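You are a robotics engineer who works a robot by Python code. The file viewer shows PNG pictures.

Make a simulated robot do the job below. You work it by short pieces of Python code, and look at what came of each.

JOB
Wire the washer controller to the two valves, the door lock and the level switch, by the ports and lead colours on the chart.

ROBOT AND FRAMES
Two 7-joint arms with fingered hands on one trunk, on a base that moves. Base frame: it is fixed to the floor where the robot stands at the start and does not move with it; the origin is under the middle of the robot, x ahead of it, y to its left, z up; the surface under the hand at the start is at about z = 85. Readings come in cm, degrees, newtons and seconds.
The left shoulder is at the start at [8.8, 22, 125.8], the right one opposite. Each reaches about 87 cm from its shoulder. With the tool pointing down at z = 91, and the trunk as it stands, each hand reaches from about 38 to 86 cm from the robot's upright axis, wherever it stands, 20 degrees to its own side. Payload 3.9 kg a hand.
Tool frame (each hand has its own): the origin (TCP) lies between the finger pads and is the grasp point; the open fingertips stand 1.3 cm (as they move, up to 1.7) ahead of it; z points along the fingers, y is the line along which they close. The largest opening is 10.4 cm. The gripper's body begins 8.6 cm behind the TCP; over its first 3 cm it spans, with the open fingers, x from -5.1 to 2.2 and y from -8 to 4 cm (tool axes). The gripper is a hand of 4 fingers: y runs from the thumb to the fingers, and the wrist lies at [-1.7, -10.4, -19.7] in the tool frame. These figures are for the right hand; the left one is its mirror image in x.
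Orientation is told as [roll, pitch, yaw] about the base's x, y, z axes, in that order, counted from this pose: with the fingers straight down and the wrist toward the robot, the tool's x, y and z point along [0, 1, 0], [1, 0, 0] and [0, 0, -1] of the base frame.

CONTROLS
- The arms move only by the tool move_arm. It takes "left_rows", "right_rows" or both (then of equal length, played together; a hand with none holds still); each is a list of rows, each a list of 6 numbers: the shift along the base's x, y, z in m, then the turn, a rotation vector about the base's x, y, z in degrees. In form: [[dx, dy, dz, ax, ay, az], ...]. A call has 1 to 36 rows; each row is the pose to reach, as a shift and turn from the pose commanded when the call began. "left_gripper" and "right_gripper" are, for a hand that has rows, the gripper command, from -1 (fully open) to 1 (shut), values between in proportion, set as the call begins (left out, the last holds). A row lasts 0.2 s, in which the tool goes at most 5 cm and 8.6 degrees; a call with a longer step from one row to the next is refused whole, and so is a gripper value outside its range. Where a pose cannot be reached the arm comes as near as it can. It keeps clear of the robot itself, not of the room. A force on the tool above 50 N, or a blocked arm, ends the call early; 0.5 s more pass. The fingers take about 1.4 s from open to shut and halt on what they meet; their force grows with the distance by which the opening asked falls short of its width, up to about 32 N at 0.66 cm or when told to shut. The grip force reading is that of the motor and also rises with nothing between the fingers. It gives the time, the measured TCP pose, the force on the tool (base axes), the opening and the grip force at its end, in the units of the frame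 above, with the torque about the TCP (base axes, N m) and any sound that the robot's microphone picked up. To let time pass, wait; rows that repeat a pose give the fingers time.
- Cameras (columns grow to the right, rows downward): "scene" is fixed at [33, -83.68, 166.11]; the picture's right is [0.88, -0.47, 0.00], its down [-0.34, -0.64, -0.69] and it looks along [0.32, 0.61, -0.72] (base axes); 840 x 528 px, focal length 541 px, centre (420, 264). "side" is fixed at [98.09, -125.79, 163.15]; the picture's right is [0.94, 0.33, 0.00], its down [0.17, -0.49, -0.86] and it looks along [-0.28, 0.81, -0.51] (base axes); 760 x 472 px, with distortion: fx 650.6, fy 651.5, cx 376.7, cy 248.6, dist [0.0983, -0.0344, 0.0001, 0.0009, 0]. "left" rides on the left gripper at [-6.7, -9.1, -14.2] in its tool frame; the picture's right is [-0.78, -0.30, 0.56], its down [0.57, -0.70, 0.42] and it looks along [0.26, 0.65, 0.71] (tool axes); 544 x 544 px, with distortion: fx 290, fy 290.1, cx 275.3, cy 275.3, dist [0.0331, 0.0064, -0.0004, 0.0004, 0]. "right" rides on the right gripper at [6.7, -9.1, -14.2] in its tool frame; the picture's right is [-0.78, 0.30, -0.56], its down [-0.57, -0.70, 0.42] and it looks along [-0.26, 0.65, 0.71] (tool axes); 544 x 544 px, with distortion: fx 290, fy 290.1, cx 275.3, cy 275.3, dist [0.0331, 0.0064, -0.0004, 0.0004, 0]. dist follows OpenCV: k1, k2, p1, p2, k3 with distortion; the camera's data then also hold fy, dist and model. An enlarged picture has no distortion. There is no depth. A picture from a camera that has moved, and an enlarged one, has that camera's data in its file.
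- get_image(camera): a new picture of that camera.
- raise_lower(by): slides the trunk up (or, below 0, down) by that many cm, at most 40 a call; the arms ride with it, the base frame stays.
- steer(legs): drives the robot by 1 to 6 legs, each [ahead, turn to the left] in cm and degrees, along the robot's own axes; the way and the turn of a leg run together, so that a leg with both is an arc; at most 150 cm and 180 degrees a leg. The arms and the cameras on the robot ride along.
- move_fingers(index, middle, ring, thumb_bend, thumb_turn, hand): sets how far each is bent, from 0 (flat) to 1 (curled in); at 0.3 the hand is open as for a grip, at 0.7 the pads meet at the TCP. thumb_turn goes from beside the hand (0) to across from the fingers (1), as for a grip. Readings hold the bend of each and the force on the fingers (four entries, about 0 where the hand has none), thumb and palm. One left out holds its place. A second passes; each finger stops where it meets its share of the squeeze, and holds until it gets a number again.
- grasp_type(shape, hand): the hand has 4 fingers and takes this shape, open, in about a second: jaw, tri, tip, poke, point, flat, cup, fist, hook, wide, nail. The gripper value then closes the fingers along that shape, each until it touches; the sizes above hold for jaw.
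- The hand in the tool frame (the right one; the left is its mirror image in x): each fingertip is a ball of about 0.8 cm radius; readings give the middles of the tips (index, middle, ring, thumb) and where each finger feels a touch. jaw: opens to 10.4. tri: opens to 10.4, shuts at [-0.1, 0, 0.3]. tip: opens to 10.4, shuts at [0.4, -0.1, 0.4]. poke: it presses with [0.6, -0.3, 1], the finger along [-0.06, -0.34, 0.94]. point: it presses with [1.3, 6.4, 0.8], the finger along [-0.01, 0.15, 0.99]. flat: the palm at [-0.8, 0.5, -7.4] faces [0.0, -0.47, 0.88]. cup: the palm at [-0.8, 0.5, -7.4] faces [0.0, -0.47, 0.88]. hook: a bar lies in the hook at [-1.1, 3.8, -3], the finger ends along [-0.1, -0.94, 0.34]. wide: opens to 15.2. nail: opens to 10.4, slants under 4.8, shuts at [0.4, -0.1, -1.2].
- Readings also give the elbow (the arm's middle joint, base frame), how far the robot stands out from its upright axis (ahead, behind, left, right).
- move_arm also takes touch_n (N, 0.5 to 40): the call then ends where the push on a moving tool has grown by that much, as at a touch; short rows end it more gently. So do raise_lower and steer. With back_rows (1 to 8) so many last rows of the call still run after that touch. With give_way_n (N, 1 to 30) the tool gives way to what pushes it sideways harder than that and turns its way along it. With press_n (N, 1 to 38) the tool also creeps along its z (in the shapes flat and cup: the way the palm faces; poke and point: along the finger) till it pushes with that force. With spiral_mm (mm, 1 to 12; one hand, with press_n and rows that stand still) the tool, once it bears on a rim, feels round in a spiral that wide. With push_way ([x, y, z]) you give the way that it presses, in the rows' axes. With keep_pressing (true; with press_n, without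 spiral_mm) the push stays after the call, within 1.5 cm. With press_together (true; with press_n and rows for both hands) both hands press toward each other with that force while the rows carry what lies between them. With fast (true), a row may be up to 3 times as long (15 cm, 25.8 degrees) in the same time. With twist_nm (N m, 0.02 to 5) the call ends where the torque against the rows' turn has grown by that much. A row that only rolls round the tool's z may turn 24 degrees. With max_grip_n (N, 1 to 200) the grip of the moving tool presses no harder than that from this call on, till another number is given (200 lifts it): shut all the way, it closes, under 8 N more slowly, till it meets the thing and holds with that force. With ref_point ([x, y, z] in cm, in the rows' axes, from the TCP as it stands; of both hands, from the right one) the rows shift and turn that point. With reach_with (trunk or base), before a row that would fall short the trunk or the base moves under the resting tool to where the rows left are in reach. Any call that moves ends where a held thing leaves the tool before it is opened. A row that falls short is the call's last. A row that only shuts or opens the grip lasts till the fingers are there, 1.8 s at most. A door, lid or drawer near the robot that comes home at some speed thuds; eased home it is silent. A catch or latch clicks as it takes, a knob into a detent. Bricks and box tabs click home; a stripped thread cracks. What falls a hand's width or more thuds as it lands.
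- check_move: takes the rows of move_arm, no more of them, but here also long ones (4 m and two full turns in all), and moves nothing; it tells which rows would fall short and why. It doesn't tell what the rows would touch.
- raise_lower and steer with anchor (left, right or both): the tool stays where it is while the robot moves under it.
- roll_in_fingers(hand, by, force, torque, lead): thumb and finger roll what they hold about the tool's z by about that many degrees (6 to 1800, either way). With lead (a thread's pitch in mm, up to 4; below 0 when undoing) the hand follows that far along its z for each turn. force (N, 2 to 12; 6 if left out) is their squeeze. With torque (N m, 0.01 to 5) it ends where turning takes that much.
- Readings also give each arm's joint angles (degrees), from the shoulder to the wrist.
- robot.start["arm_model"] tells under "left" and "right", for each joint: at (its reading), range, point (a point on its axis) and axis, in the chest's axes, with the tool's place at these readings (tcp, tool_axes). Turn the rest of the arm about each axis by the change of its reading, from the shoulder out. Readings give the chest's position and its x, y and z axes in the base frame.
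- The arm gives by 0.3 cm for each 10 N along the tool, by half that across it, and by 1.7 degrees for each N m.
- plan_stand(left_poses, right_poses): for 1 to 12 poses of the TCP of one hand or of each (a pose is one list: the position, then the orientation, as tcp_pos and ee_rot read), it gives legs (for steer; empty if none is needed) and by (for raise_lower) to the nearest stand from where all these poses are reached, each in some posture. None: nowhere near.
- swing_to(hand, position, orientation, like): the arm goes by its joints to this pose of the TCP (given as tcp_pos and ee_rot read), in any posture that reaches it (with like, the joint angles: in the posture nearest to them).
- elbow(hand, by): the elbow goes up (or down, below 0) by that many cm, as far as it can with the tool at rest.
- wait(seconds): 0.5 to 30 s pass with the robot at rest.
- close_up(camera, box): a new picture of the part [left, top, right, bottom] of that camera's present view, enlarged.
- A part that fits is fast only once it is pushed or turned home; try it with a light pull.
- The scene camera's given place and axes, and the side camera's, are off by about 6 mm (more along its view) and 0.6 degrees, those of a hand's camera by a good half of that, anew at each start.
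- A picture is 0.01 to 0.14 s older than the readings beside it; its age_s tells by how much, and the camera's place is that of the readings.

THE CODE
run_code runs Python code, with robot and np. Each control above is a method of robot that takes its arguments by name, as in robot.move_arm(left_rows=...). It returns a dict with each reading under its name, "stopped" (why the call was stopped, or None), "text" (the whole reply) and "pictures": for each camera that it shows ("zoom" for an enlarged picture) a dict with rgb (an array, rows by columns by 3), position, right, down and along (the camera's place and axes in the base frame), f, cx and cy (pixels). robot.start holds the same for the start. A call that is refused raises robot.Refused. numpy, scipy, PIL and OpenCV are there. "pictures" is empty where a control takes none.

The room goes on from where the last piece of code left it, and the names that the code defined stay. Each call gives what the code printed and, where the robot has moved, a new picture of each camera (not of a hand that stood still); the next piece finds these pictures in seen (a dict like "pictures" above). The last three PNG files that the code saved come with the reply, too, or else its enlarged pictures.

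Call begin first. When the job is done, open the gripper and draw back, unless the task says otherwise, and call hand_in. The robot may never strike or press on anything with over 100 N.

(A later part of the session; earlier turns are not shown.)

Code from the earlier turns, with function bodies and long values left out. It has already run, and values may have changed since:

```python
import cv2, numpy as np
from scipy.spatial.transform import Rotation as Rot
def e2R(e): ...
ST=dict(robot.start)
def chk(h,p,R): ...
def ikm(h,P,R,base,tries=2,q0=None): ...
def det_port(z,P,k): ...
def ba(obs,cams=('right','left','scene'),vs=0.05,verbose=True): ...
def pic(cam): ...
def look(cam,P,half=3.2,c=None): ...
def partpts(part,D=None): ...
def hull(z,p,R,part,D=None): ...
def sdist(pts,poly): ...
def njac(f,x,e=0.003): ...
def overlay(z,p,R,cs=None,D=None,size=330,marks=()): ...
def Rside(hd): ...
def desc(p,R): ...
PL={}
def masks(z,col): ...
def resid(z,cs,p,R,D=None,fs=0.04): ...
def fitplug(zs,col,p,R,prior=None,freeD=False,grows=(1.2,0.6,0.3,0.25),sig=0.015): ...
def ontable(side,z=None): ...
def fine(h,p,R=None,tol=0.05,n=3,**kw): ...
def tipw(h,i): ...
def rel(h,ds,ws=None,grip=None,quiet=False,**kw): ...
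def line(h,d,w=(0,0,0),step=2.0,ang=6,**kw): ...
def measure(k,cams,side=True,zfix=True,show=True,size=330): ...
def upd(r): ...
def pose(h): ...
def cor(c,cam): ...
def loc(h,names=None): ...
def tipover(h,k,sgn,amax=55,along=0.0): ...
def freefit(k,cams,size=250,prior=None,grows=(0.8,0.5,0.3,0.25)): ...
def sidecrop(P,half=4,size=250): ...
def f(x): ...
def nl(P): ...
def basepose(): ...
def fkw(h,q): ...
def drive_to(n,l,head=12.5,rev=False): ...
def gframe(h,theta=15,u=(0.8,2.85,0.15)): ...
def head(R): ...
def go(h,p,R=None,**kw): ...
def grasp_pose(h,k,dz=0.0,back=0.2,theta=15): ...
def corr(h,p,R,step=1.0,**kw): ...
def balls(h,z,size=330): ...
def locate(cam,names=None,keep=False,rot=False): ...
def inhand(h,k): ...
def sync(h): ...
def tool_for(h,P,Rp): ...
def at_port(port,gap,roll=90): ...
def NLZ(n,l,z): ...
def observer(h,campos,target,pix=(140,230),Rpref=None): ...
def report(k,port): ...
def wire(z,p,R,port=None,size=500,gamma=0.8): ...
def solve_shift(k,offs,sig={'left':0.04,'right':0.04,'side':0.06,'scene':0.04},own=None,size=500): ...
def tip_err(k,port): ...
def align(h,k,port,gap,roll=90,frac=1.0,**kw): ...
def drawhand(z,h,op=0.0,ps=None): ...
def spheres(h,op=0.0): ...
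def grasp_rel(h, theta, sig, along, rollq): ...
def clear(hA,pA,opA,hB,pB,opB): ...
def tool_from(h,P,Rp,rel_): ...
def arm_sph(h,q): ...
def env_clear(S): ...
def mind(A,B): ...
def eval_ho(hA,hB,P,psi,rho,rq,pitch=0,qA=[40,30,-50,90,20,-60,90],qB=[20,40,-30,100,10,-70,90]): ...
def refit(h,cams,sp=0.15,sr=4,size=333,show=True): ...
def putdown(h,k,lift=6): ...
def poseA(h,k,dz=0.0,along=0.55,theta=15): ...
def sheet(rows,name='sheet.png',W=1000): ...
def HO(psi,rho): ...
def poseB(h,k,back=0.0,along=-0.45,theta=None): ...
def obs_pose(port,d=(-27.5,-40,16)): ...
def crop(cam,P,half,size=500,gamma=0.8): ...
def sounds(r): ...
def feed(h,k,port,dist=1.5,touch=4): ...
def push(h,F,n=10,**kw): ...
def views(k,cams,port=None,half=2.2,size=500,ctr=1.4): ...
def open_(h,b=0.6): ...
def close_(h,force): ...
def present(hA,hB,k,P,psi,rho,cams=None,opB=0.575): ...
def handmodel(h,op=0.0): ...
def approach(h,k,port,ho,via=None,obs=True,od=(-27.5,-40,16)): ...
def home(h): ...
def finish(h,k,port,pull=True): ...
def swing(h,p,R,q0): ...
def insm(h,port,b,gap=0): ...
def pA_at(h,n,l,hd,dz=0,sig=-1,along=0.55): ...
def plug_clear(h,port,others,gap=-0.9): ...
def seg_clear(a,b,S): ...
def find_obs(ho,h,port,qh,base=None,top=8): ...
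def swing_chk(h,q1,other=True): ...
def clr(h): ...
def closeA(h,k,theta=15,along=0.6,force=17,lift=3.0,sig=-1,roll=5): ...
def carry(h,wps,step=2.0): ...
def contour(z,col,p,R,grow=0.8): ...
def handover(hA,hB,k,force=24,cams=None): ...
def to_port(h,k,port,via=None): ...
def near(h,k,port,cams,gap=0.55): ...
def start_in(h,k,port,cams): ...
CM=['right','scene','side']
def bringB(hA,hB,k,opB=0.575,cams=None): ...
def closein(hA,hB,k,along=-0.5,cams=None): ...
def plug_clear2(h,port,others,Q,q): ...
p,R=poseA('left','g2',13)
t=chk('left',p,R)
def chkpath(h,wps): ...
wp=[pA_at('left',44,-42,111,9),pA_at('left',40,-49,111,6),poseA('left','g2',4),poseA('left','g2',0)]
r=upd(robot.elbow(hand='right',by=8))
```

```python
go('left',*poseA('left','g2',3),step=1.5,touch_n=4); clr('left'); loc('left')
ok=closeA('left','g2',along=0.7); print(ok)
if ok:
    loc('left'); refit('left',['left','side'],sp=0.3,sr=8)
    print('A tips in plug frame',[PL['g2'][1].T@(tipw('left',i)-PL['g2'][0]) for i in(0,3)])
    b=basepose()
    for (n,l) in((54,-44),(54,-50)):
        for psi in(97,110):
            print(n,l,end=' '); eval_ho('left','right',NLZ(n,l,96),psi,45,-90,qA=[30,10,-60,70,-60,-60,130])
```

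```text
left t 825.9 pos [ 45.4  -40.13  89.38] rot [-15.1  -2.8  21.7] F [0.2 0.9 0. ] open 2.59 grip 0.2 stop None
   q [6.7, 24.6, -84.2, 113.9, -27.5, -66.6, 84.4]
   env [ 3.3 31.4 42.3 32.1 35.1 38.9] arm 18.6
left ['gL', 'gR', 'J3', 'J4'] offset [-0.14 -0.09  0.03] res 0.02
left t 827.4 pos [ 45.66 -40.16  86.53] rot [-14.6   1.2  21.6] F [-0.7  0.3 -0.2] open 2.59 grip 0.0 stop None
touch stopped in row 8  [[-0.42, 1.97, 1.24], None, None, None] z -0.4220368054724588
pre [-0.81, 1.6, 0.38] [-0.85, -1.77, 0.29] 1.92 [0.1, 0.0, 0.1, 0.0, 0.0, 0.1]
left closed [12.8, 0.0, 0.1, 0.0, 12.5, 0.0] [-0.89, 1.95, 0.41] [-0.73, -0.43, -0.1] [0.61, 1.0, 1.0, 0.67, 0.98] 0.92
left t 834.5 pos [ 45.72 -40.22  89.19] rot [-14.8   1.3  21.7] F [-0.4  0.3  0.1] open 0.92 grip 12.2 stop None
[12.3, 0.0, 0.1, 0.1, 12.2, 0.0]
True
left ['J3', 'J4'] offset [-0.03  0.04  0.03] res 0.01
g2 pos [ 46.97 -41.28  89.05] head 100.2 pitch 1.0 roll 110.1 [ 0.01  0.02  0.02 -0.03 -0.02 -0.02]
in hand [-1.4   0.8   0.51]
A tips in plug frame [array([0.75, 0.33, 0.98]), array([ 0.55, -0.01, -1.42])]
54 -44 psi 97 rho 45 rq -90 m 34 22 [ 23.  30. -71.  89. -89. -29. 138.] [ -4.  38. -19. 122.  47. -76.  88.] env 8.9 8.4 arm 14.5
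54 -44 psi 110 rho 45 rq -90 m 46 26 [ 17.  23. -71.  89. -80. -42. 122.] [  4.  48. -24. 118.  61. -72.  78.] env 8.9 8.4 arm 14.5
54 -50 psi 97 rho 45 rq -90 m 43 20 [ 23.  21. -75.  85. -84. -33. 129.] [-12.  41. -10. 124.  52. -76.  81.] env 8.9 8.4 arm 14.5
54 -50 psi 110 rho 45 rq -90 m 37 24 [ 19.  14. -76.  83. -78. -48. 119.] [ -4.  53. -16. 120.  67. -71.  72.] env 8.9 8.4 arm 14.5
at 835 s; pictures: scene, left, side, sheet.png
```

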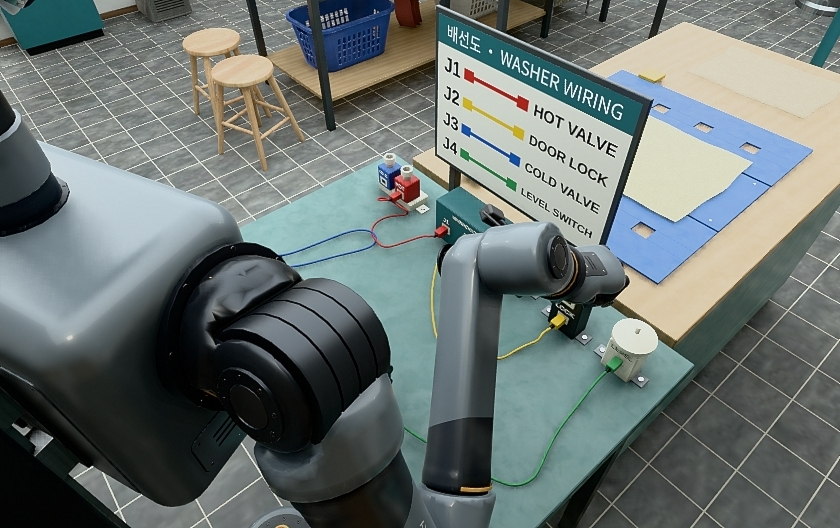

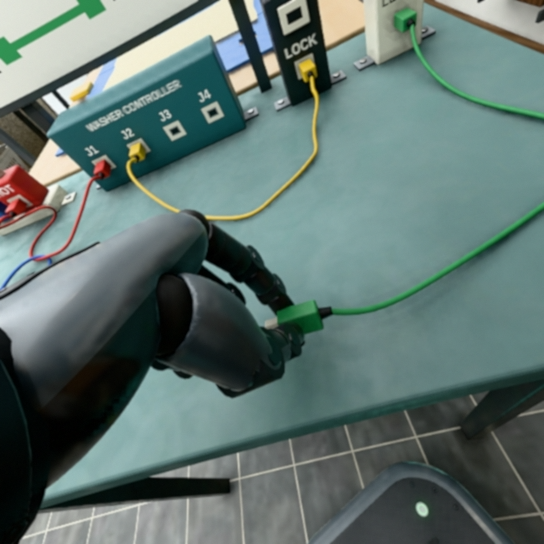

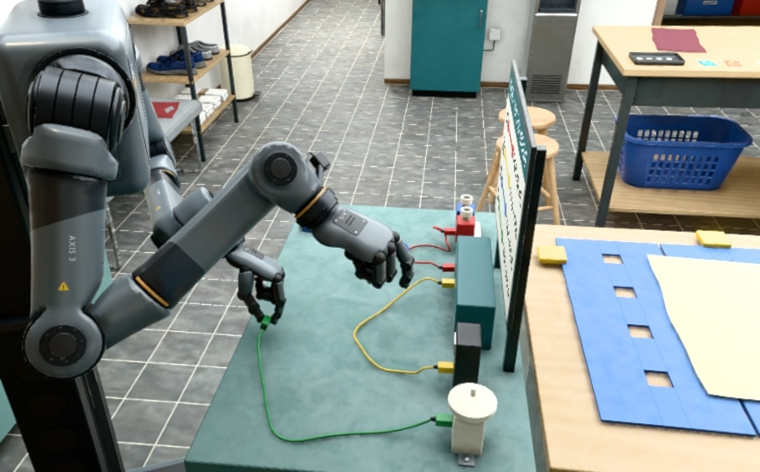

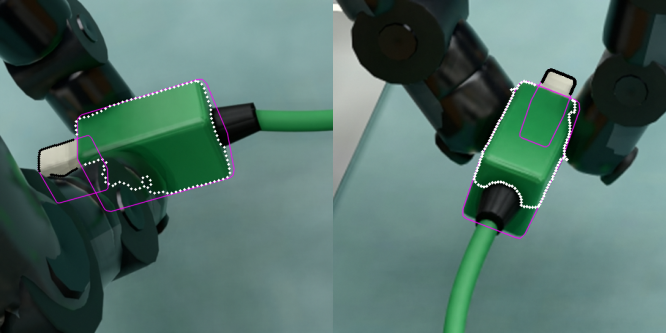

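```python
if carry('left',[(46,-48,94,102,108),(54,-47,96,104,45)]):
    NONOSE={'left','right'}
    bringB('left','right','g2')
```

```text
left t 839.3 pos [ 54.06 -35.92  93.96] rot [-14.2  -0.6  23.6] F [-0.5  0.3 -0.2] open 0.92 grip 12.0 stop None
   q [17.2, 17.4, -73.6, 111.9, -10.4, -73.6, 75.8]
   env [ 8.  22.1 34.2 23.7 28.7 29.4] arm 16.3
left t 843.5 pos [ 61.81 -33.16  95.39] rot [-36.2 -61.4  38.6] F [-0.1 -1.1 -0.8] open 0.88 grip 12.5 stop None
   q [22.7, 16.0, -80.5, 71.5, -98.7, -60.8, 150.7]
   env [ 3.9 16.7 30.9 18.8 25.1 24.1] arm 20.7
every row is in reach
right t 846.5 pos [ 70.44 -38.01 103.52] rot [36.2 42.8 11.2] F [0.1 0.3 0.5] open 3.91 grip 0.1 stop None
   q [6.4, 23.7, 7.2, 114.8, 51.2, -104.3, 65.1]
   env [16.2 10.2 36.5  7.7 10.1 10.2] arm 8.9
right t 850.1 pos [ 65.35 -36.03  97.76] rot [36.1 42.7 11. ] F [ 0.6 -0.8 -0.5] open 3.91 grip 0.0 stop None
   q [-2.7, 23.2, -2.1, 118.8, 46.7, -94.1, 67.3]
   env [10.5  9.9 34.7  8.4 12.2 14.9] arm 1.6
left ['rR', 'yR', 'J3', 'J4'] offset [ 0.02 -0.16  0.13] res 0.03
right ['J3', 'J4'] offset [-0.03 -0.19 -0.08] res 0.0
g2 pos [ 62.89 -34.27  96.24] head 104.0 pitch -0.1 roll 45.6 [ 0.   -0.02  0.01  0.01  0.04  0.01 -0.01 -0.03 -0.04]
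in hand [-1.29  0.76  0.7 ]
[[0.94, 2.47, 0.37], [-1.05, -0.69, -5.64], [-3.04, -0.89, -6.2], [0.84, -2.91, 0.27]] [12.5, 0.1, 0.1, 0.0, 12.4, 0.1]
A tips in plug frame [array([0.66, 0.54, 0.97]), array([ 0.47,  0.17, -1.44])]
-0.45 [0.14, 0.11, 0.21, 0.69]
-0.55 [0.22, 0.2, 0.3, 0.79]
at 850 s; pictures: scene, right, left, side, sheet.png
```

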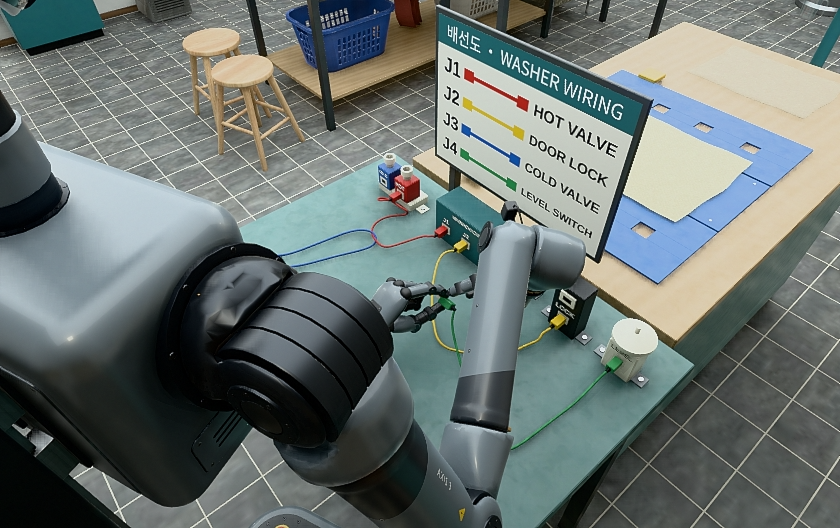

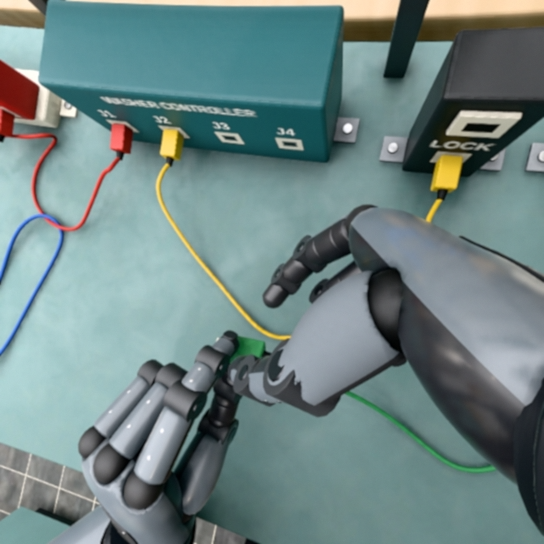

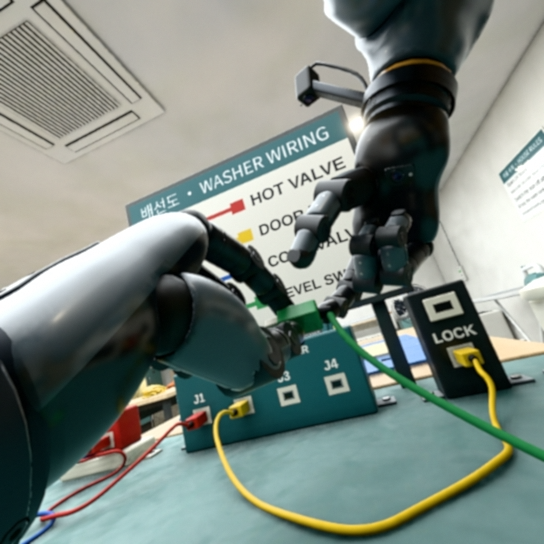

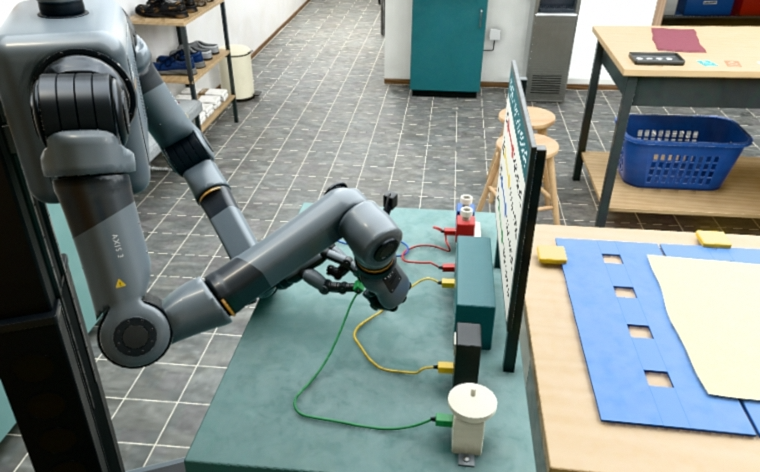

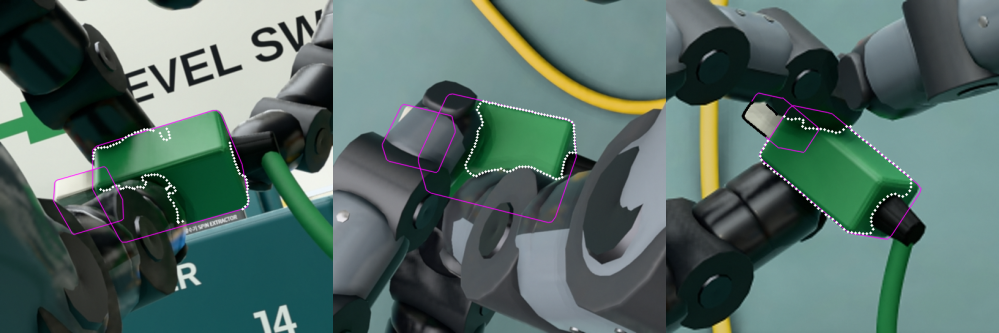

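```python
e=closein('left','right','g2',-0.5)
```

```text
[(0.18, 1, 11), (0.16, 1, 11), (0.26, 1, 11), (0.74, 1, 11)]
right t 852.6 pos [ 63.2  -35.39  96.17] rot [36.1 42.7 11.1] F [0.6 0.4 0.5] open 3.91 grip 0.1 stop None
None [12.5, 0.0, 0.1, 0.0, 12.5, 0.0]
left ['rR', 'yR', 'J3', 'J4'] offset [ 0.01 -0.14  0.14] res 0.03
right ['J3', 'J4'] offset [-0.    0.04 -0.03] res 0.01
err in plug frame [0.18 0.09 0.2 ] [0.04 0.32 0.19]
at 853 s; pictures: scene, right, side, sheet.png
```

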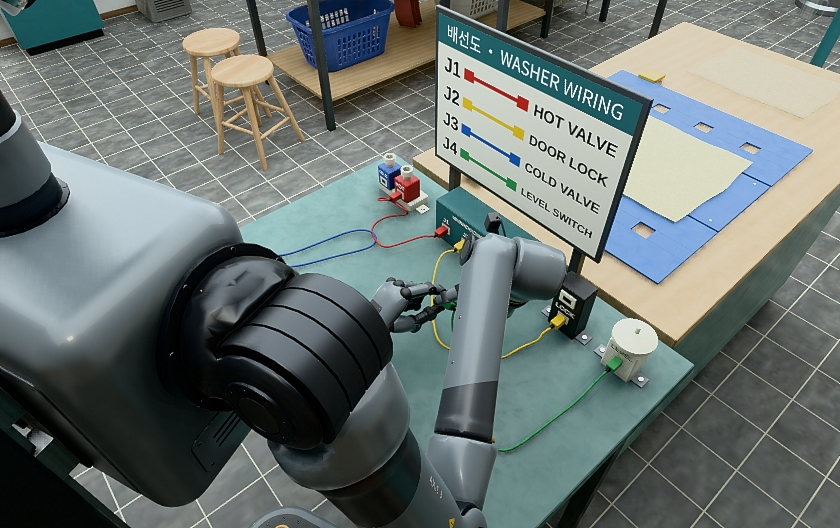

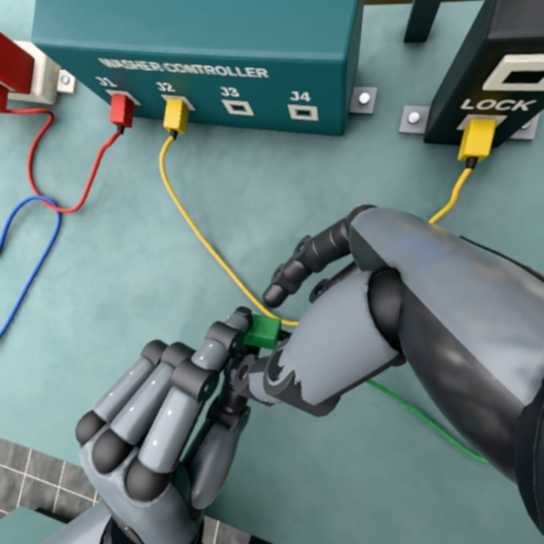

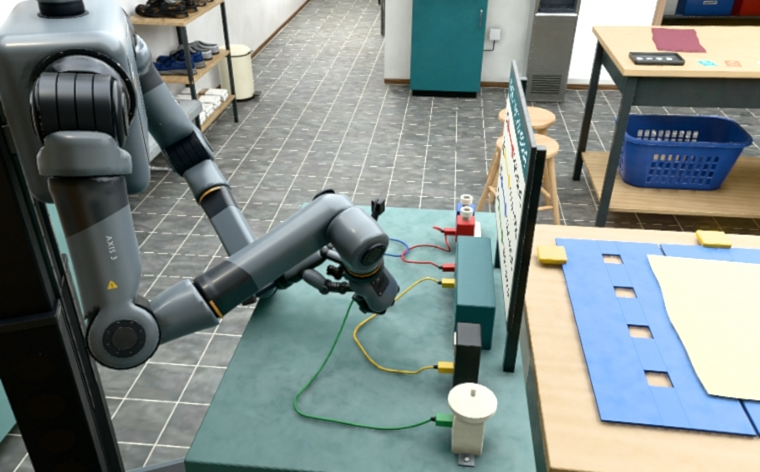

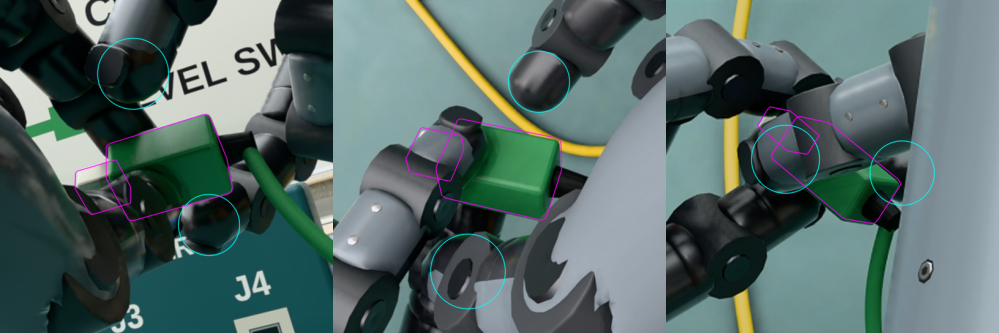

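```python
line('right',PL['g2'][1]@(-e),touch_n=3)
NONOSE={'left'}
ok=handover('left','right','g2',cams=['right','left','scene']); print(ok)
```

```text
right t 853.2 pos [ 62.99 -35.65  96.02] rot [36.1 42.7 11.1] F [0.2 0.  0. ] open 3.91 grip 0.1 stop None
[0.8, 1.79, 0.41] [0.92, -2.14, 0.32] [0.0, 0.1, 0.0, 0.0, 0.0, 0.0]
right closed [12.6, 0.1, 0.1, 0.1, 16.1, 0.0] [0.78, 1.52, 0.27] [0.74, -1.05, 0.21] [0.64, 1.0, 1.0, 0.67, 0.97] 1.17
[-2.9, -0.5, 2.1] | A [12.4, 0.1, 0.1, 0.0, 12.1, 0.0]
right [14.7, 0.0, 0.1, 0.1, 14.5, 0.1] 3.28 None
left t 860.1 pos [ 56.34 -29.34  97.15] rot [-35.6 -61.7  38.1] F [-1.3 -0.3 -0.3] open 3.34 grip 0.1 stop None
right [14.7, 0.1, 0.0, 0.0, 14.6, 0.0] [0.79, 1.62, 0.39] [0.77, -0.94, 0.21]
left ['rR', 'yR', 'bR', 'gR', 'J3', 'J4'] offset [ 0.02 -0.14 -0.03] res 0.02
right ['J3', 'J4'] offset [ 0.07  0.01 -0.02] res 0.01
g2 pos [ 63.23 -34.29  95.93] head 107.7 pitch -3.4 roll 48.7 [-0.01 -0.01 -0.    0.   -0.   -0.   -0.   -0.01 -0.01]
in hand [1.14 0.35 0.66]
tips in plug frame [array([-0.61, -1.19,  0.11]), array([-0.42,  1.36, -0.03])]
True
at 860 s; pictures: scene, right, left, side, sheet.png
```

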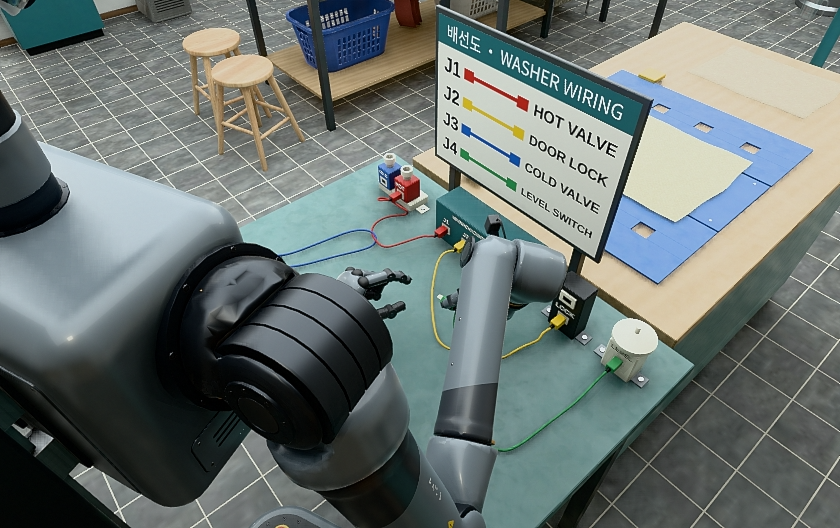

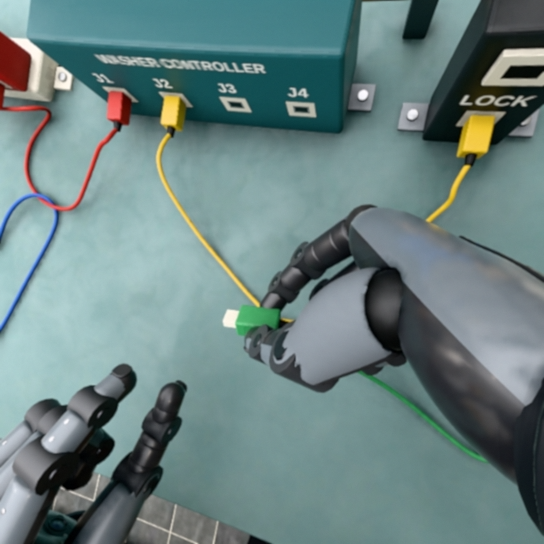

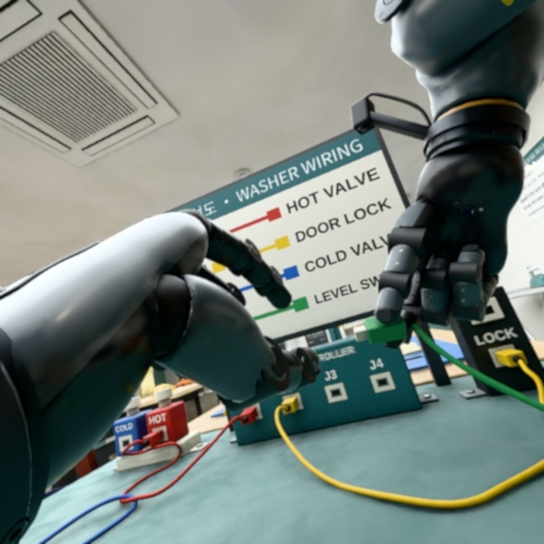

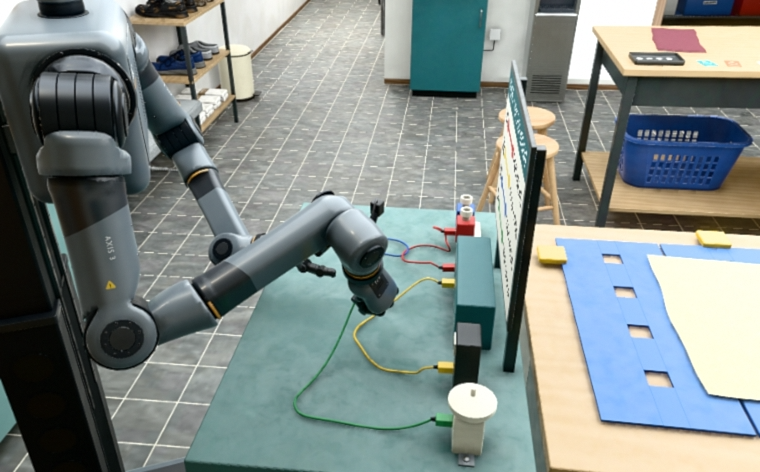

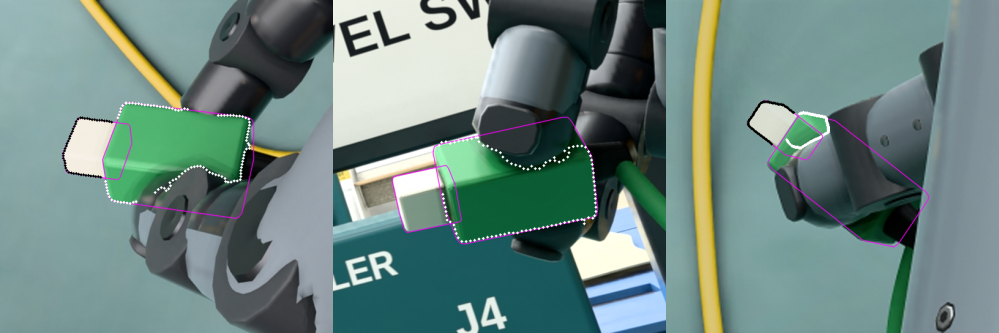

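```python
NONOSE=set()
wp=[pA_at('left',48,-30,120,16),pA_at('left',44,-3,160,18)]
t=chkpath('left',wp); print(t)
if t.startswith('every'):
    for w in wp: go('left',*w,step=2.5); clr('left')
    p,R=tool_for('right',*at_port('J4',-0.9,0)); m,qh=ikm('right',p,R,basepose(),q0=[22,-7,-18,57,-50,-93,158]); S=np.vstack(arm_sph('right',qh))
    print(round(m),qh.round(0),env_clear(S).round(1),mind(S,np.vstack(arm_sph('left',ST['left_joint angles']))))
    print(plug_clear('right','J4',['J2','J1','LOCK']))
```

```text
every row is in reach
left t 862.4 pos [ 52.77 -17.38 102.29] rot [-15.1  -3.1  31. ] F [-0.5 -0.2 -0.1] open 3.32 grip 0.1 stop None
   q [32.0, 52.3, -65.2, 130.8, 12.1, -67.2, 85.7]
   env [16.4 22.2 24.1 34.3 42.8 27. ] arm 18.0
left t 865.0 pos [ 42.45   7.18 104.14] rot [-15.1  -3.   70.8] F [0.6 0.9 0.2] open 3.32 grip 0.1 stop None
   q [15.0, 78.1, -42.4, 129.1, 19.7, -65.6, 106.3]
   env [18.1 35.4 27.4 56.  64.3 37.3] arm 32.6
9 [ 29. -10. -13.  44. -53. -95. 163.] [ 3.   0.6 17.4  7.3 17.5  8.1] 24.47379459741569
({'J2': 5.1, 'J1': 9.1, 'LOCK': 9.5}, array([ 3.1,  0.7, 17.3,  7.4, 17.7,  8.2]))
at 865 s; pictures: scene, left, side
```

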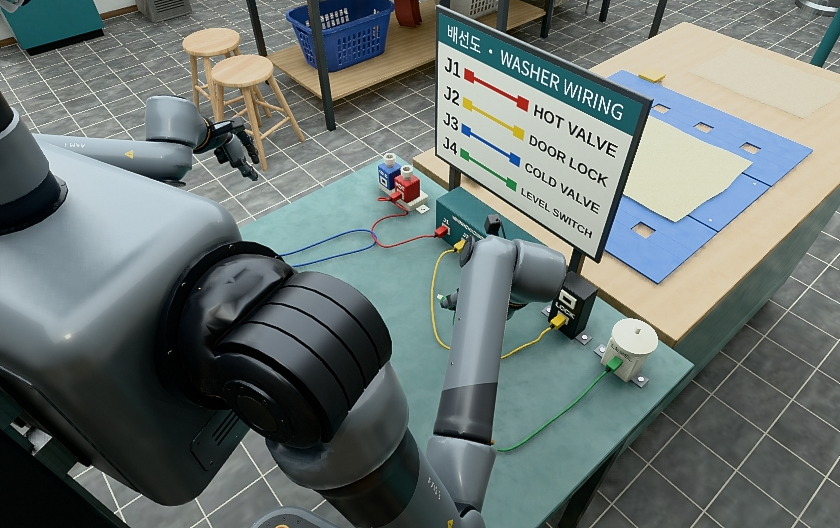

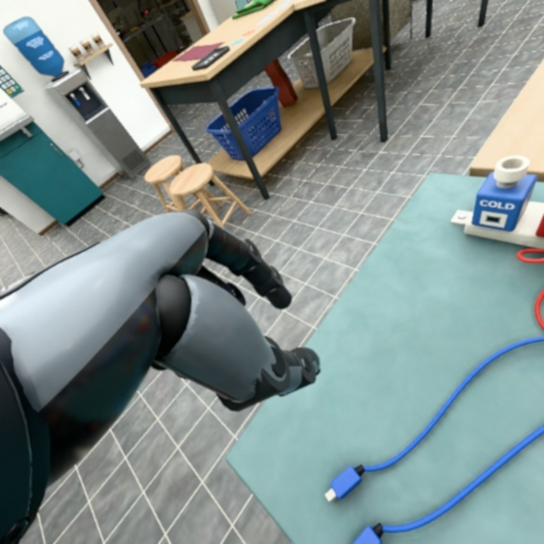

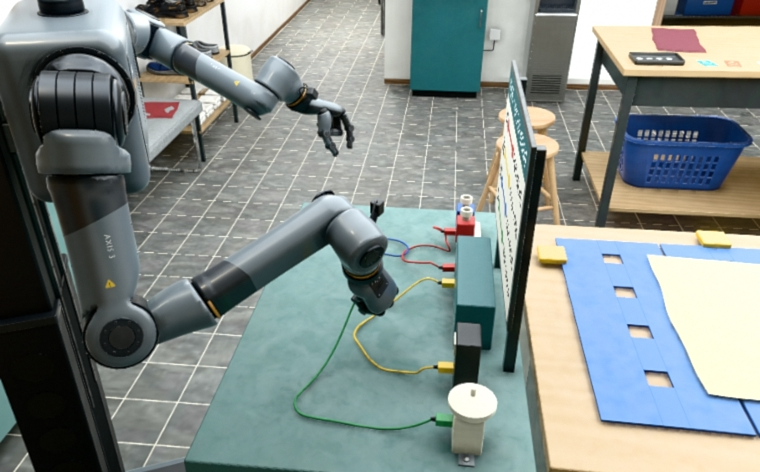

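```python
r=upd(robot.steer(legs=[[0,7]])); print(r['stopped'],basepose()); sync('right'); clr('right')
if to_port('right','g2','J4',[(57,-45,95,60,25)]):
    loc('right'); print(locate('scene',['J4','J3']))
    NONOSE=set()
    refit('right',['right','scene','side'],size=333,show=False,sr=3,sp=0.2); report('g2','J4'); print(ST['right_finger forces'])
    sheet([views('g2',['right','scene','side'],'J4',size=500,half=2.6,ctr=2.2)])
```

```text
None [ 16.21 -47.07  43.58 134.  ]
   env [ 8.7 10.9 29.  12.4 18.7 17.3] arm 32.6
right t 869.3 pos [ 64.43 -32.45  95.1 ] rot [ 35.7  18.7 -37.5] F [ 0.4  0.4 -0.1] open 1.11 grip 14.1 stop None
   q [-21.2, 12.2, -25.1, 124.5, -25.0, -77.5, 121.0]
   env [ 8.9 12.7 31.2 13.8 19.6 20. ] arm 32.6
every row is in reach
right t 873.2 pos [ 70.53 -30.67  91.81] rot [ 38.7  -6.2 -84.4] F [ 0.  -0.3  0.1] open 1.11 grip 14.6 stop None
   q [10.9, -2.0, -24.6, 74.5, -48.2, -110.4, 159.8]
   env [ 6.   7.6 21.5 11.6 19.6 15.1] arm 24.8
right t 875.6 pos [ 73.9  -29.75  88.62] rot [ 38.7  -6.1 -84.6] F [-0.1  1.2  0. ] open 1.11 grip 15.1 stop None
   q [16.9, -1.5, -21.7, 62.7, -44.9, -104.3, 163.6]
   env [ 3.   3.9 18.4  9.2 18.3 11.4] arm 27.9
right ['J3', 'J4'] offset [-0.02 -0.03  0.  ] res 0.0
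scene ['J4', 'J3'] offset [-0.   -0.   -0.01] res 0.01
[-0.   -0.   -0.01 -0.    0.    0.  ]
g2 pos [ 75.28 -29.84  88.99] head 12.0 pitch 0.7 roll -1.0 [ 0.   -0.    0.   -0.01  0.   -0.01  0.01 -0.   -0.01]
in hand [1.31 0.23 0.6 ]
tip rel port n,l,z [-2.32  0.09 -0.08] yaw err -0.6 pitch 0.7 roll -1.0
[14.8, 0.0, 0.0, 0.0, 14.8, 0.0]
at 876 s; pictures: scene, right, left, side, sheet.png
```

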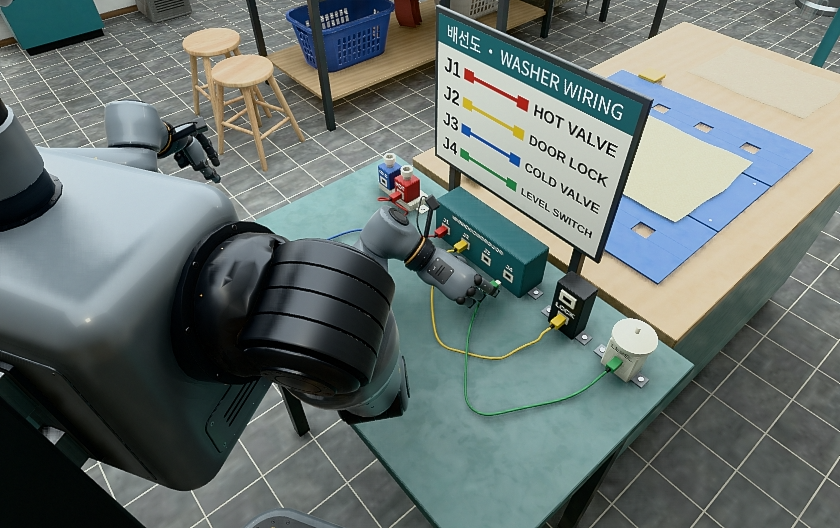

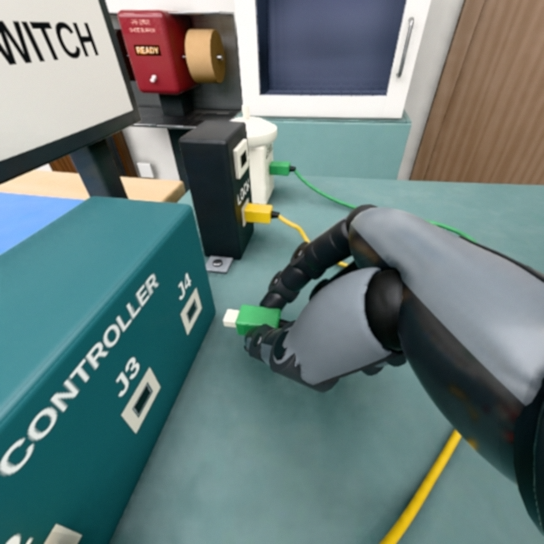

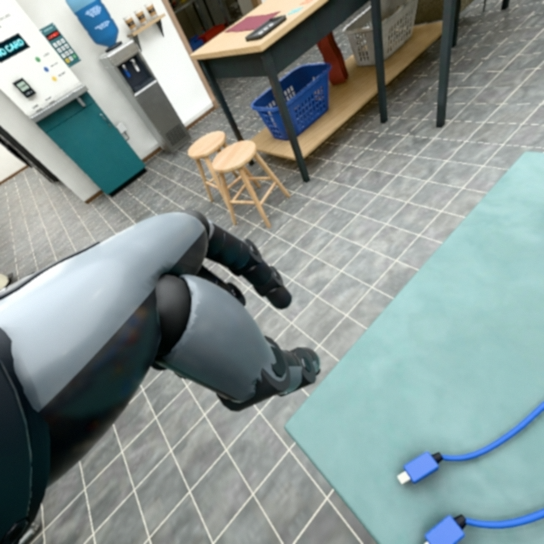

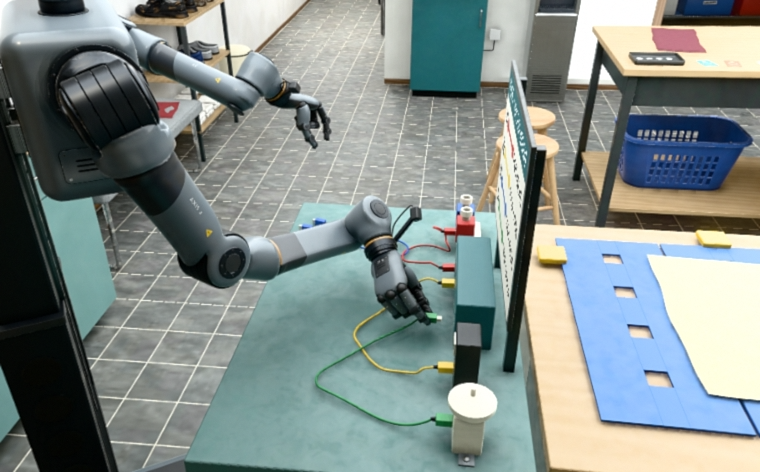

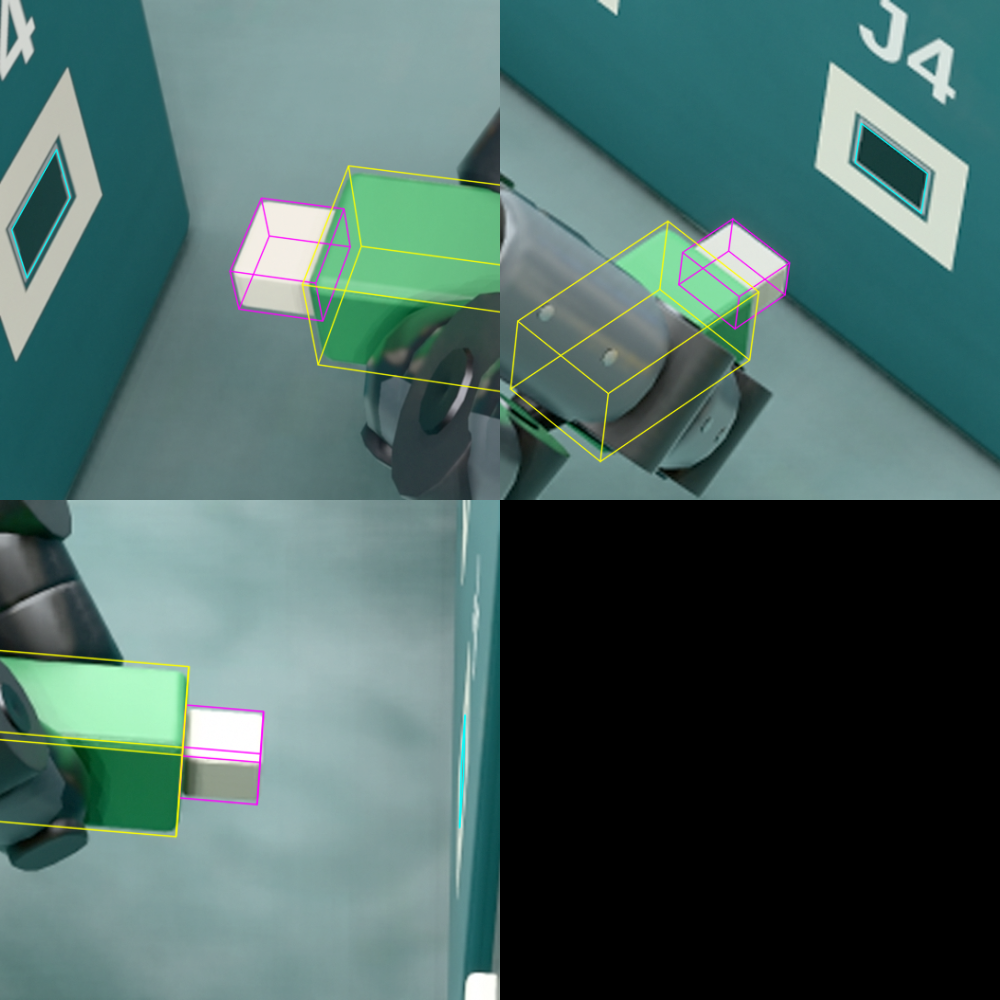

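```python
near('right','g2','J4',CM); print(ST['right_joint angles'])
```

```text
right t 876.9 pos [ 75.75 -29.56  88.69] rot [ 39.4  -4.8 -84. ] F [-0.8 -0.5  0.8] open 1.11 grip 14.5 stop None
right ['J3', 'J4'] offset [-0.05  0.05 -0.05] res 0.0
[18.4, -0.5, -20.6, 61.3, -44.0, -101.9, 163.9]
at 877 s; pictures: scene, right, side, sheet.png
```

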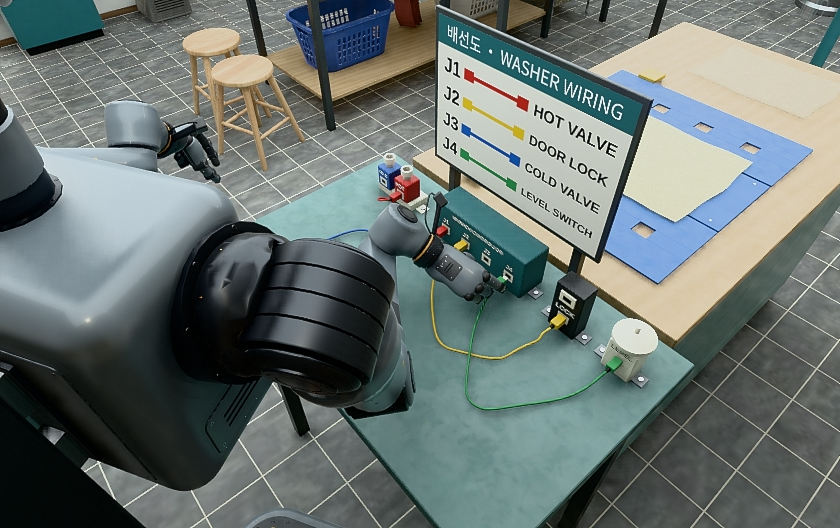

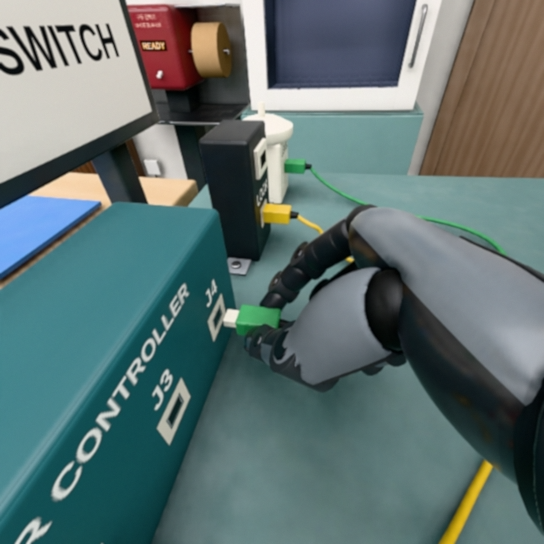

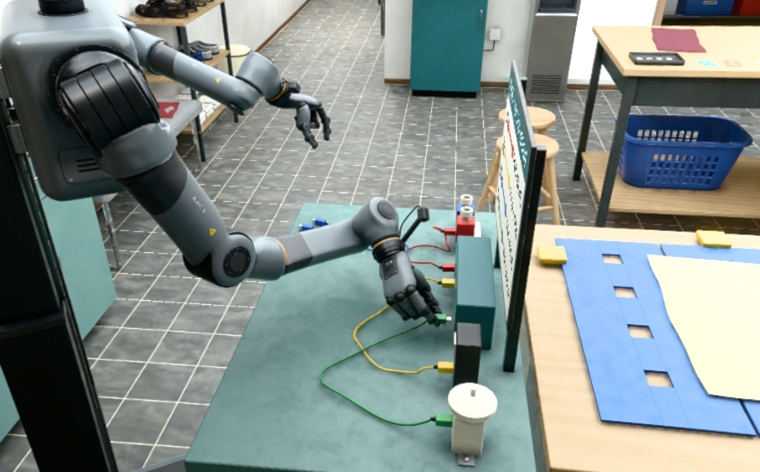

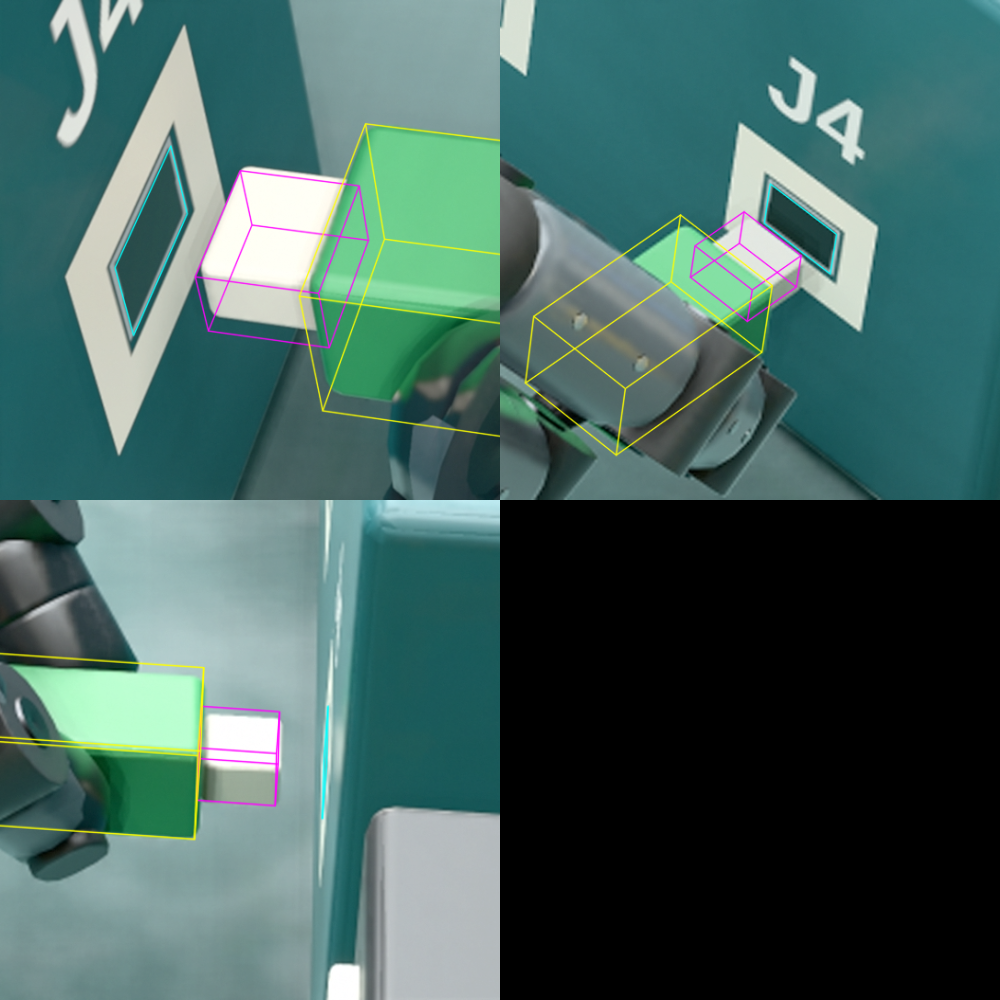

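```python
solve_shift('g2',{'right':(3,-9),'scene':(5,3),'side':(3,4)})
start_in('right','g2','J4',CM); print(ST['right_joint angles'])
```

```text
shift n,l,z [ 0.01 -0.08  0.  ] res [-0.2   0.02  0.09 -0.01 -0.39  0.03]
right t 881.4 pos [ 76.46 -29.16  88.79] rot [ 39.4  -4.8 -84. ] F [-1.5 -0.5 -0.5] open 1.11 grip 15.0 stop stopped in row 17 (right hand): the force on the tool changed by as much as was asked; the commanded pose now lies on the row's line, as far along as the tool got
moved [0.68 0.08 0.08] gap was 0.54 [15.0, 0.0, 0.0, 0.0, 14.9, 0.1] []
push 8 moved [ 0.35 -0.06  0.03] F [-5.73 -0.55  0.05] [15.7, 0.0, 0.0, 0.0, 15.2, 0.1] None []
right ['J3'] offset [-0.09 -0.05 -0.02] res 0.0
[20.6, -0.4, -19.7, 58.4, -43.3, -100.9, 164.1]
at 884 s; pictures: scene, right, side, sheet.png
```

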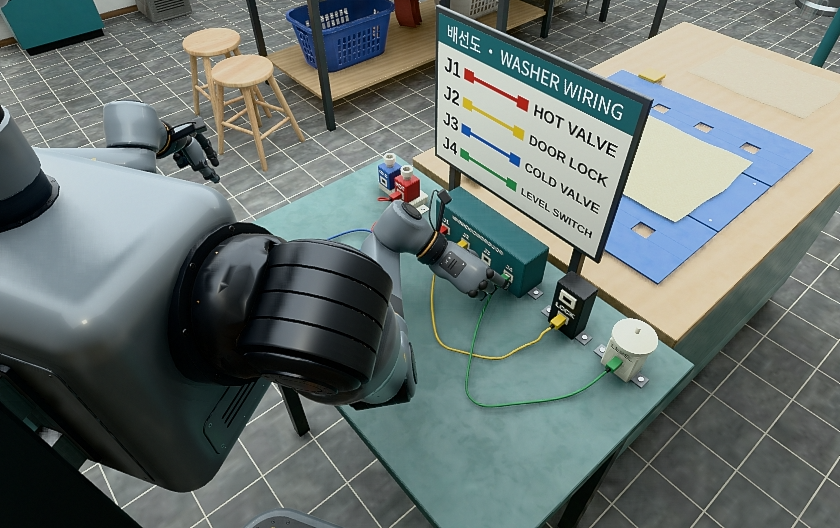

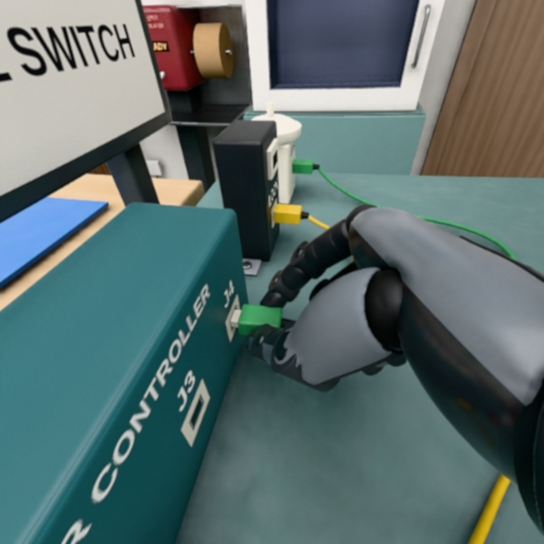

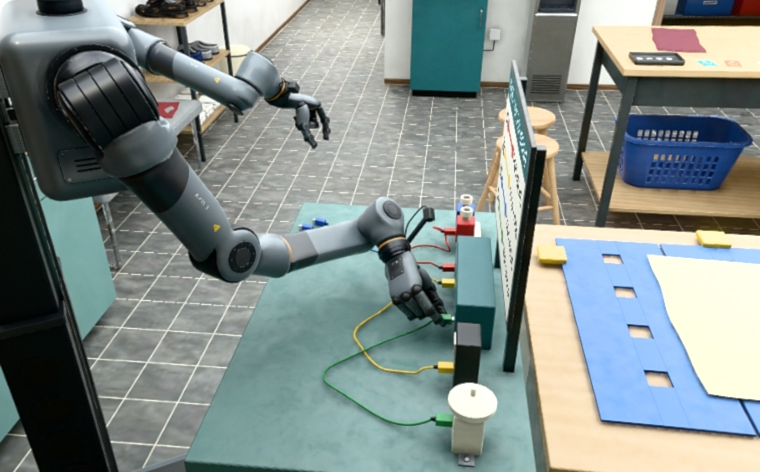

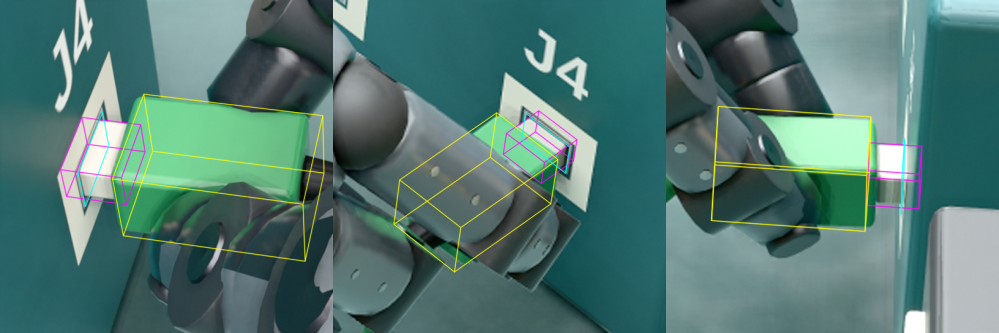

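```python
ok=home('right'); print(ok, ST['right_touch'],ST['right_joint angles'])
PL['g2']=at_port('J4',-0.9,0); loc('right')
sheet([views('g2',CM,'J4',size=333,half=2.4,ctr=0.5)])
```

```text
push 12 moved [ 0.14 -0.    0.  ] F [-10.22  -1.05   0.46] [16.1, 0.0, 0.0, 0.1, 15.6, 0.1] None []
push 16 moved [ 0.53  0.13 -0.05] F [-12.83  -0.52   0.9 ] [16.4, 0.0, 0.0, 0.0, 17.3, 0.0] None ['heard: snap']
push 14 moved [-0.01  0.    0.01] F [-15.04   0.33   0.86] [16.6, 0.1, 0.0, 0.0, 16.7, 0.0] None []
True [[0.78, 1.6, 0.3], None, None, [0.61, -0.09, 0.2]] [22.3, -0.2, -19.1, 56.1, -42.6, -100.1, 164.3]
right ['J3'] offset [-0.02 -0.02  0.  ] res 0.0
at 890 s; pictures: scene, right, side, sheet.png
```

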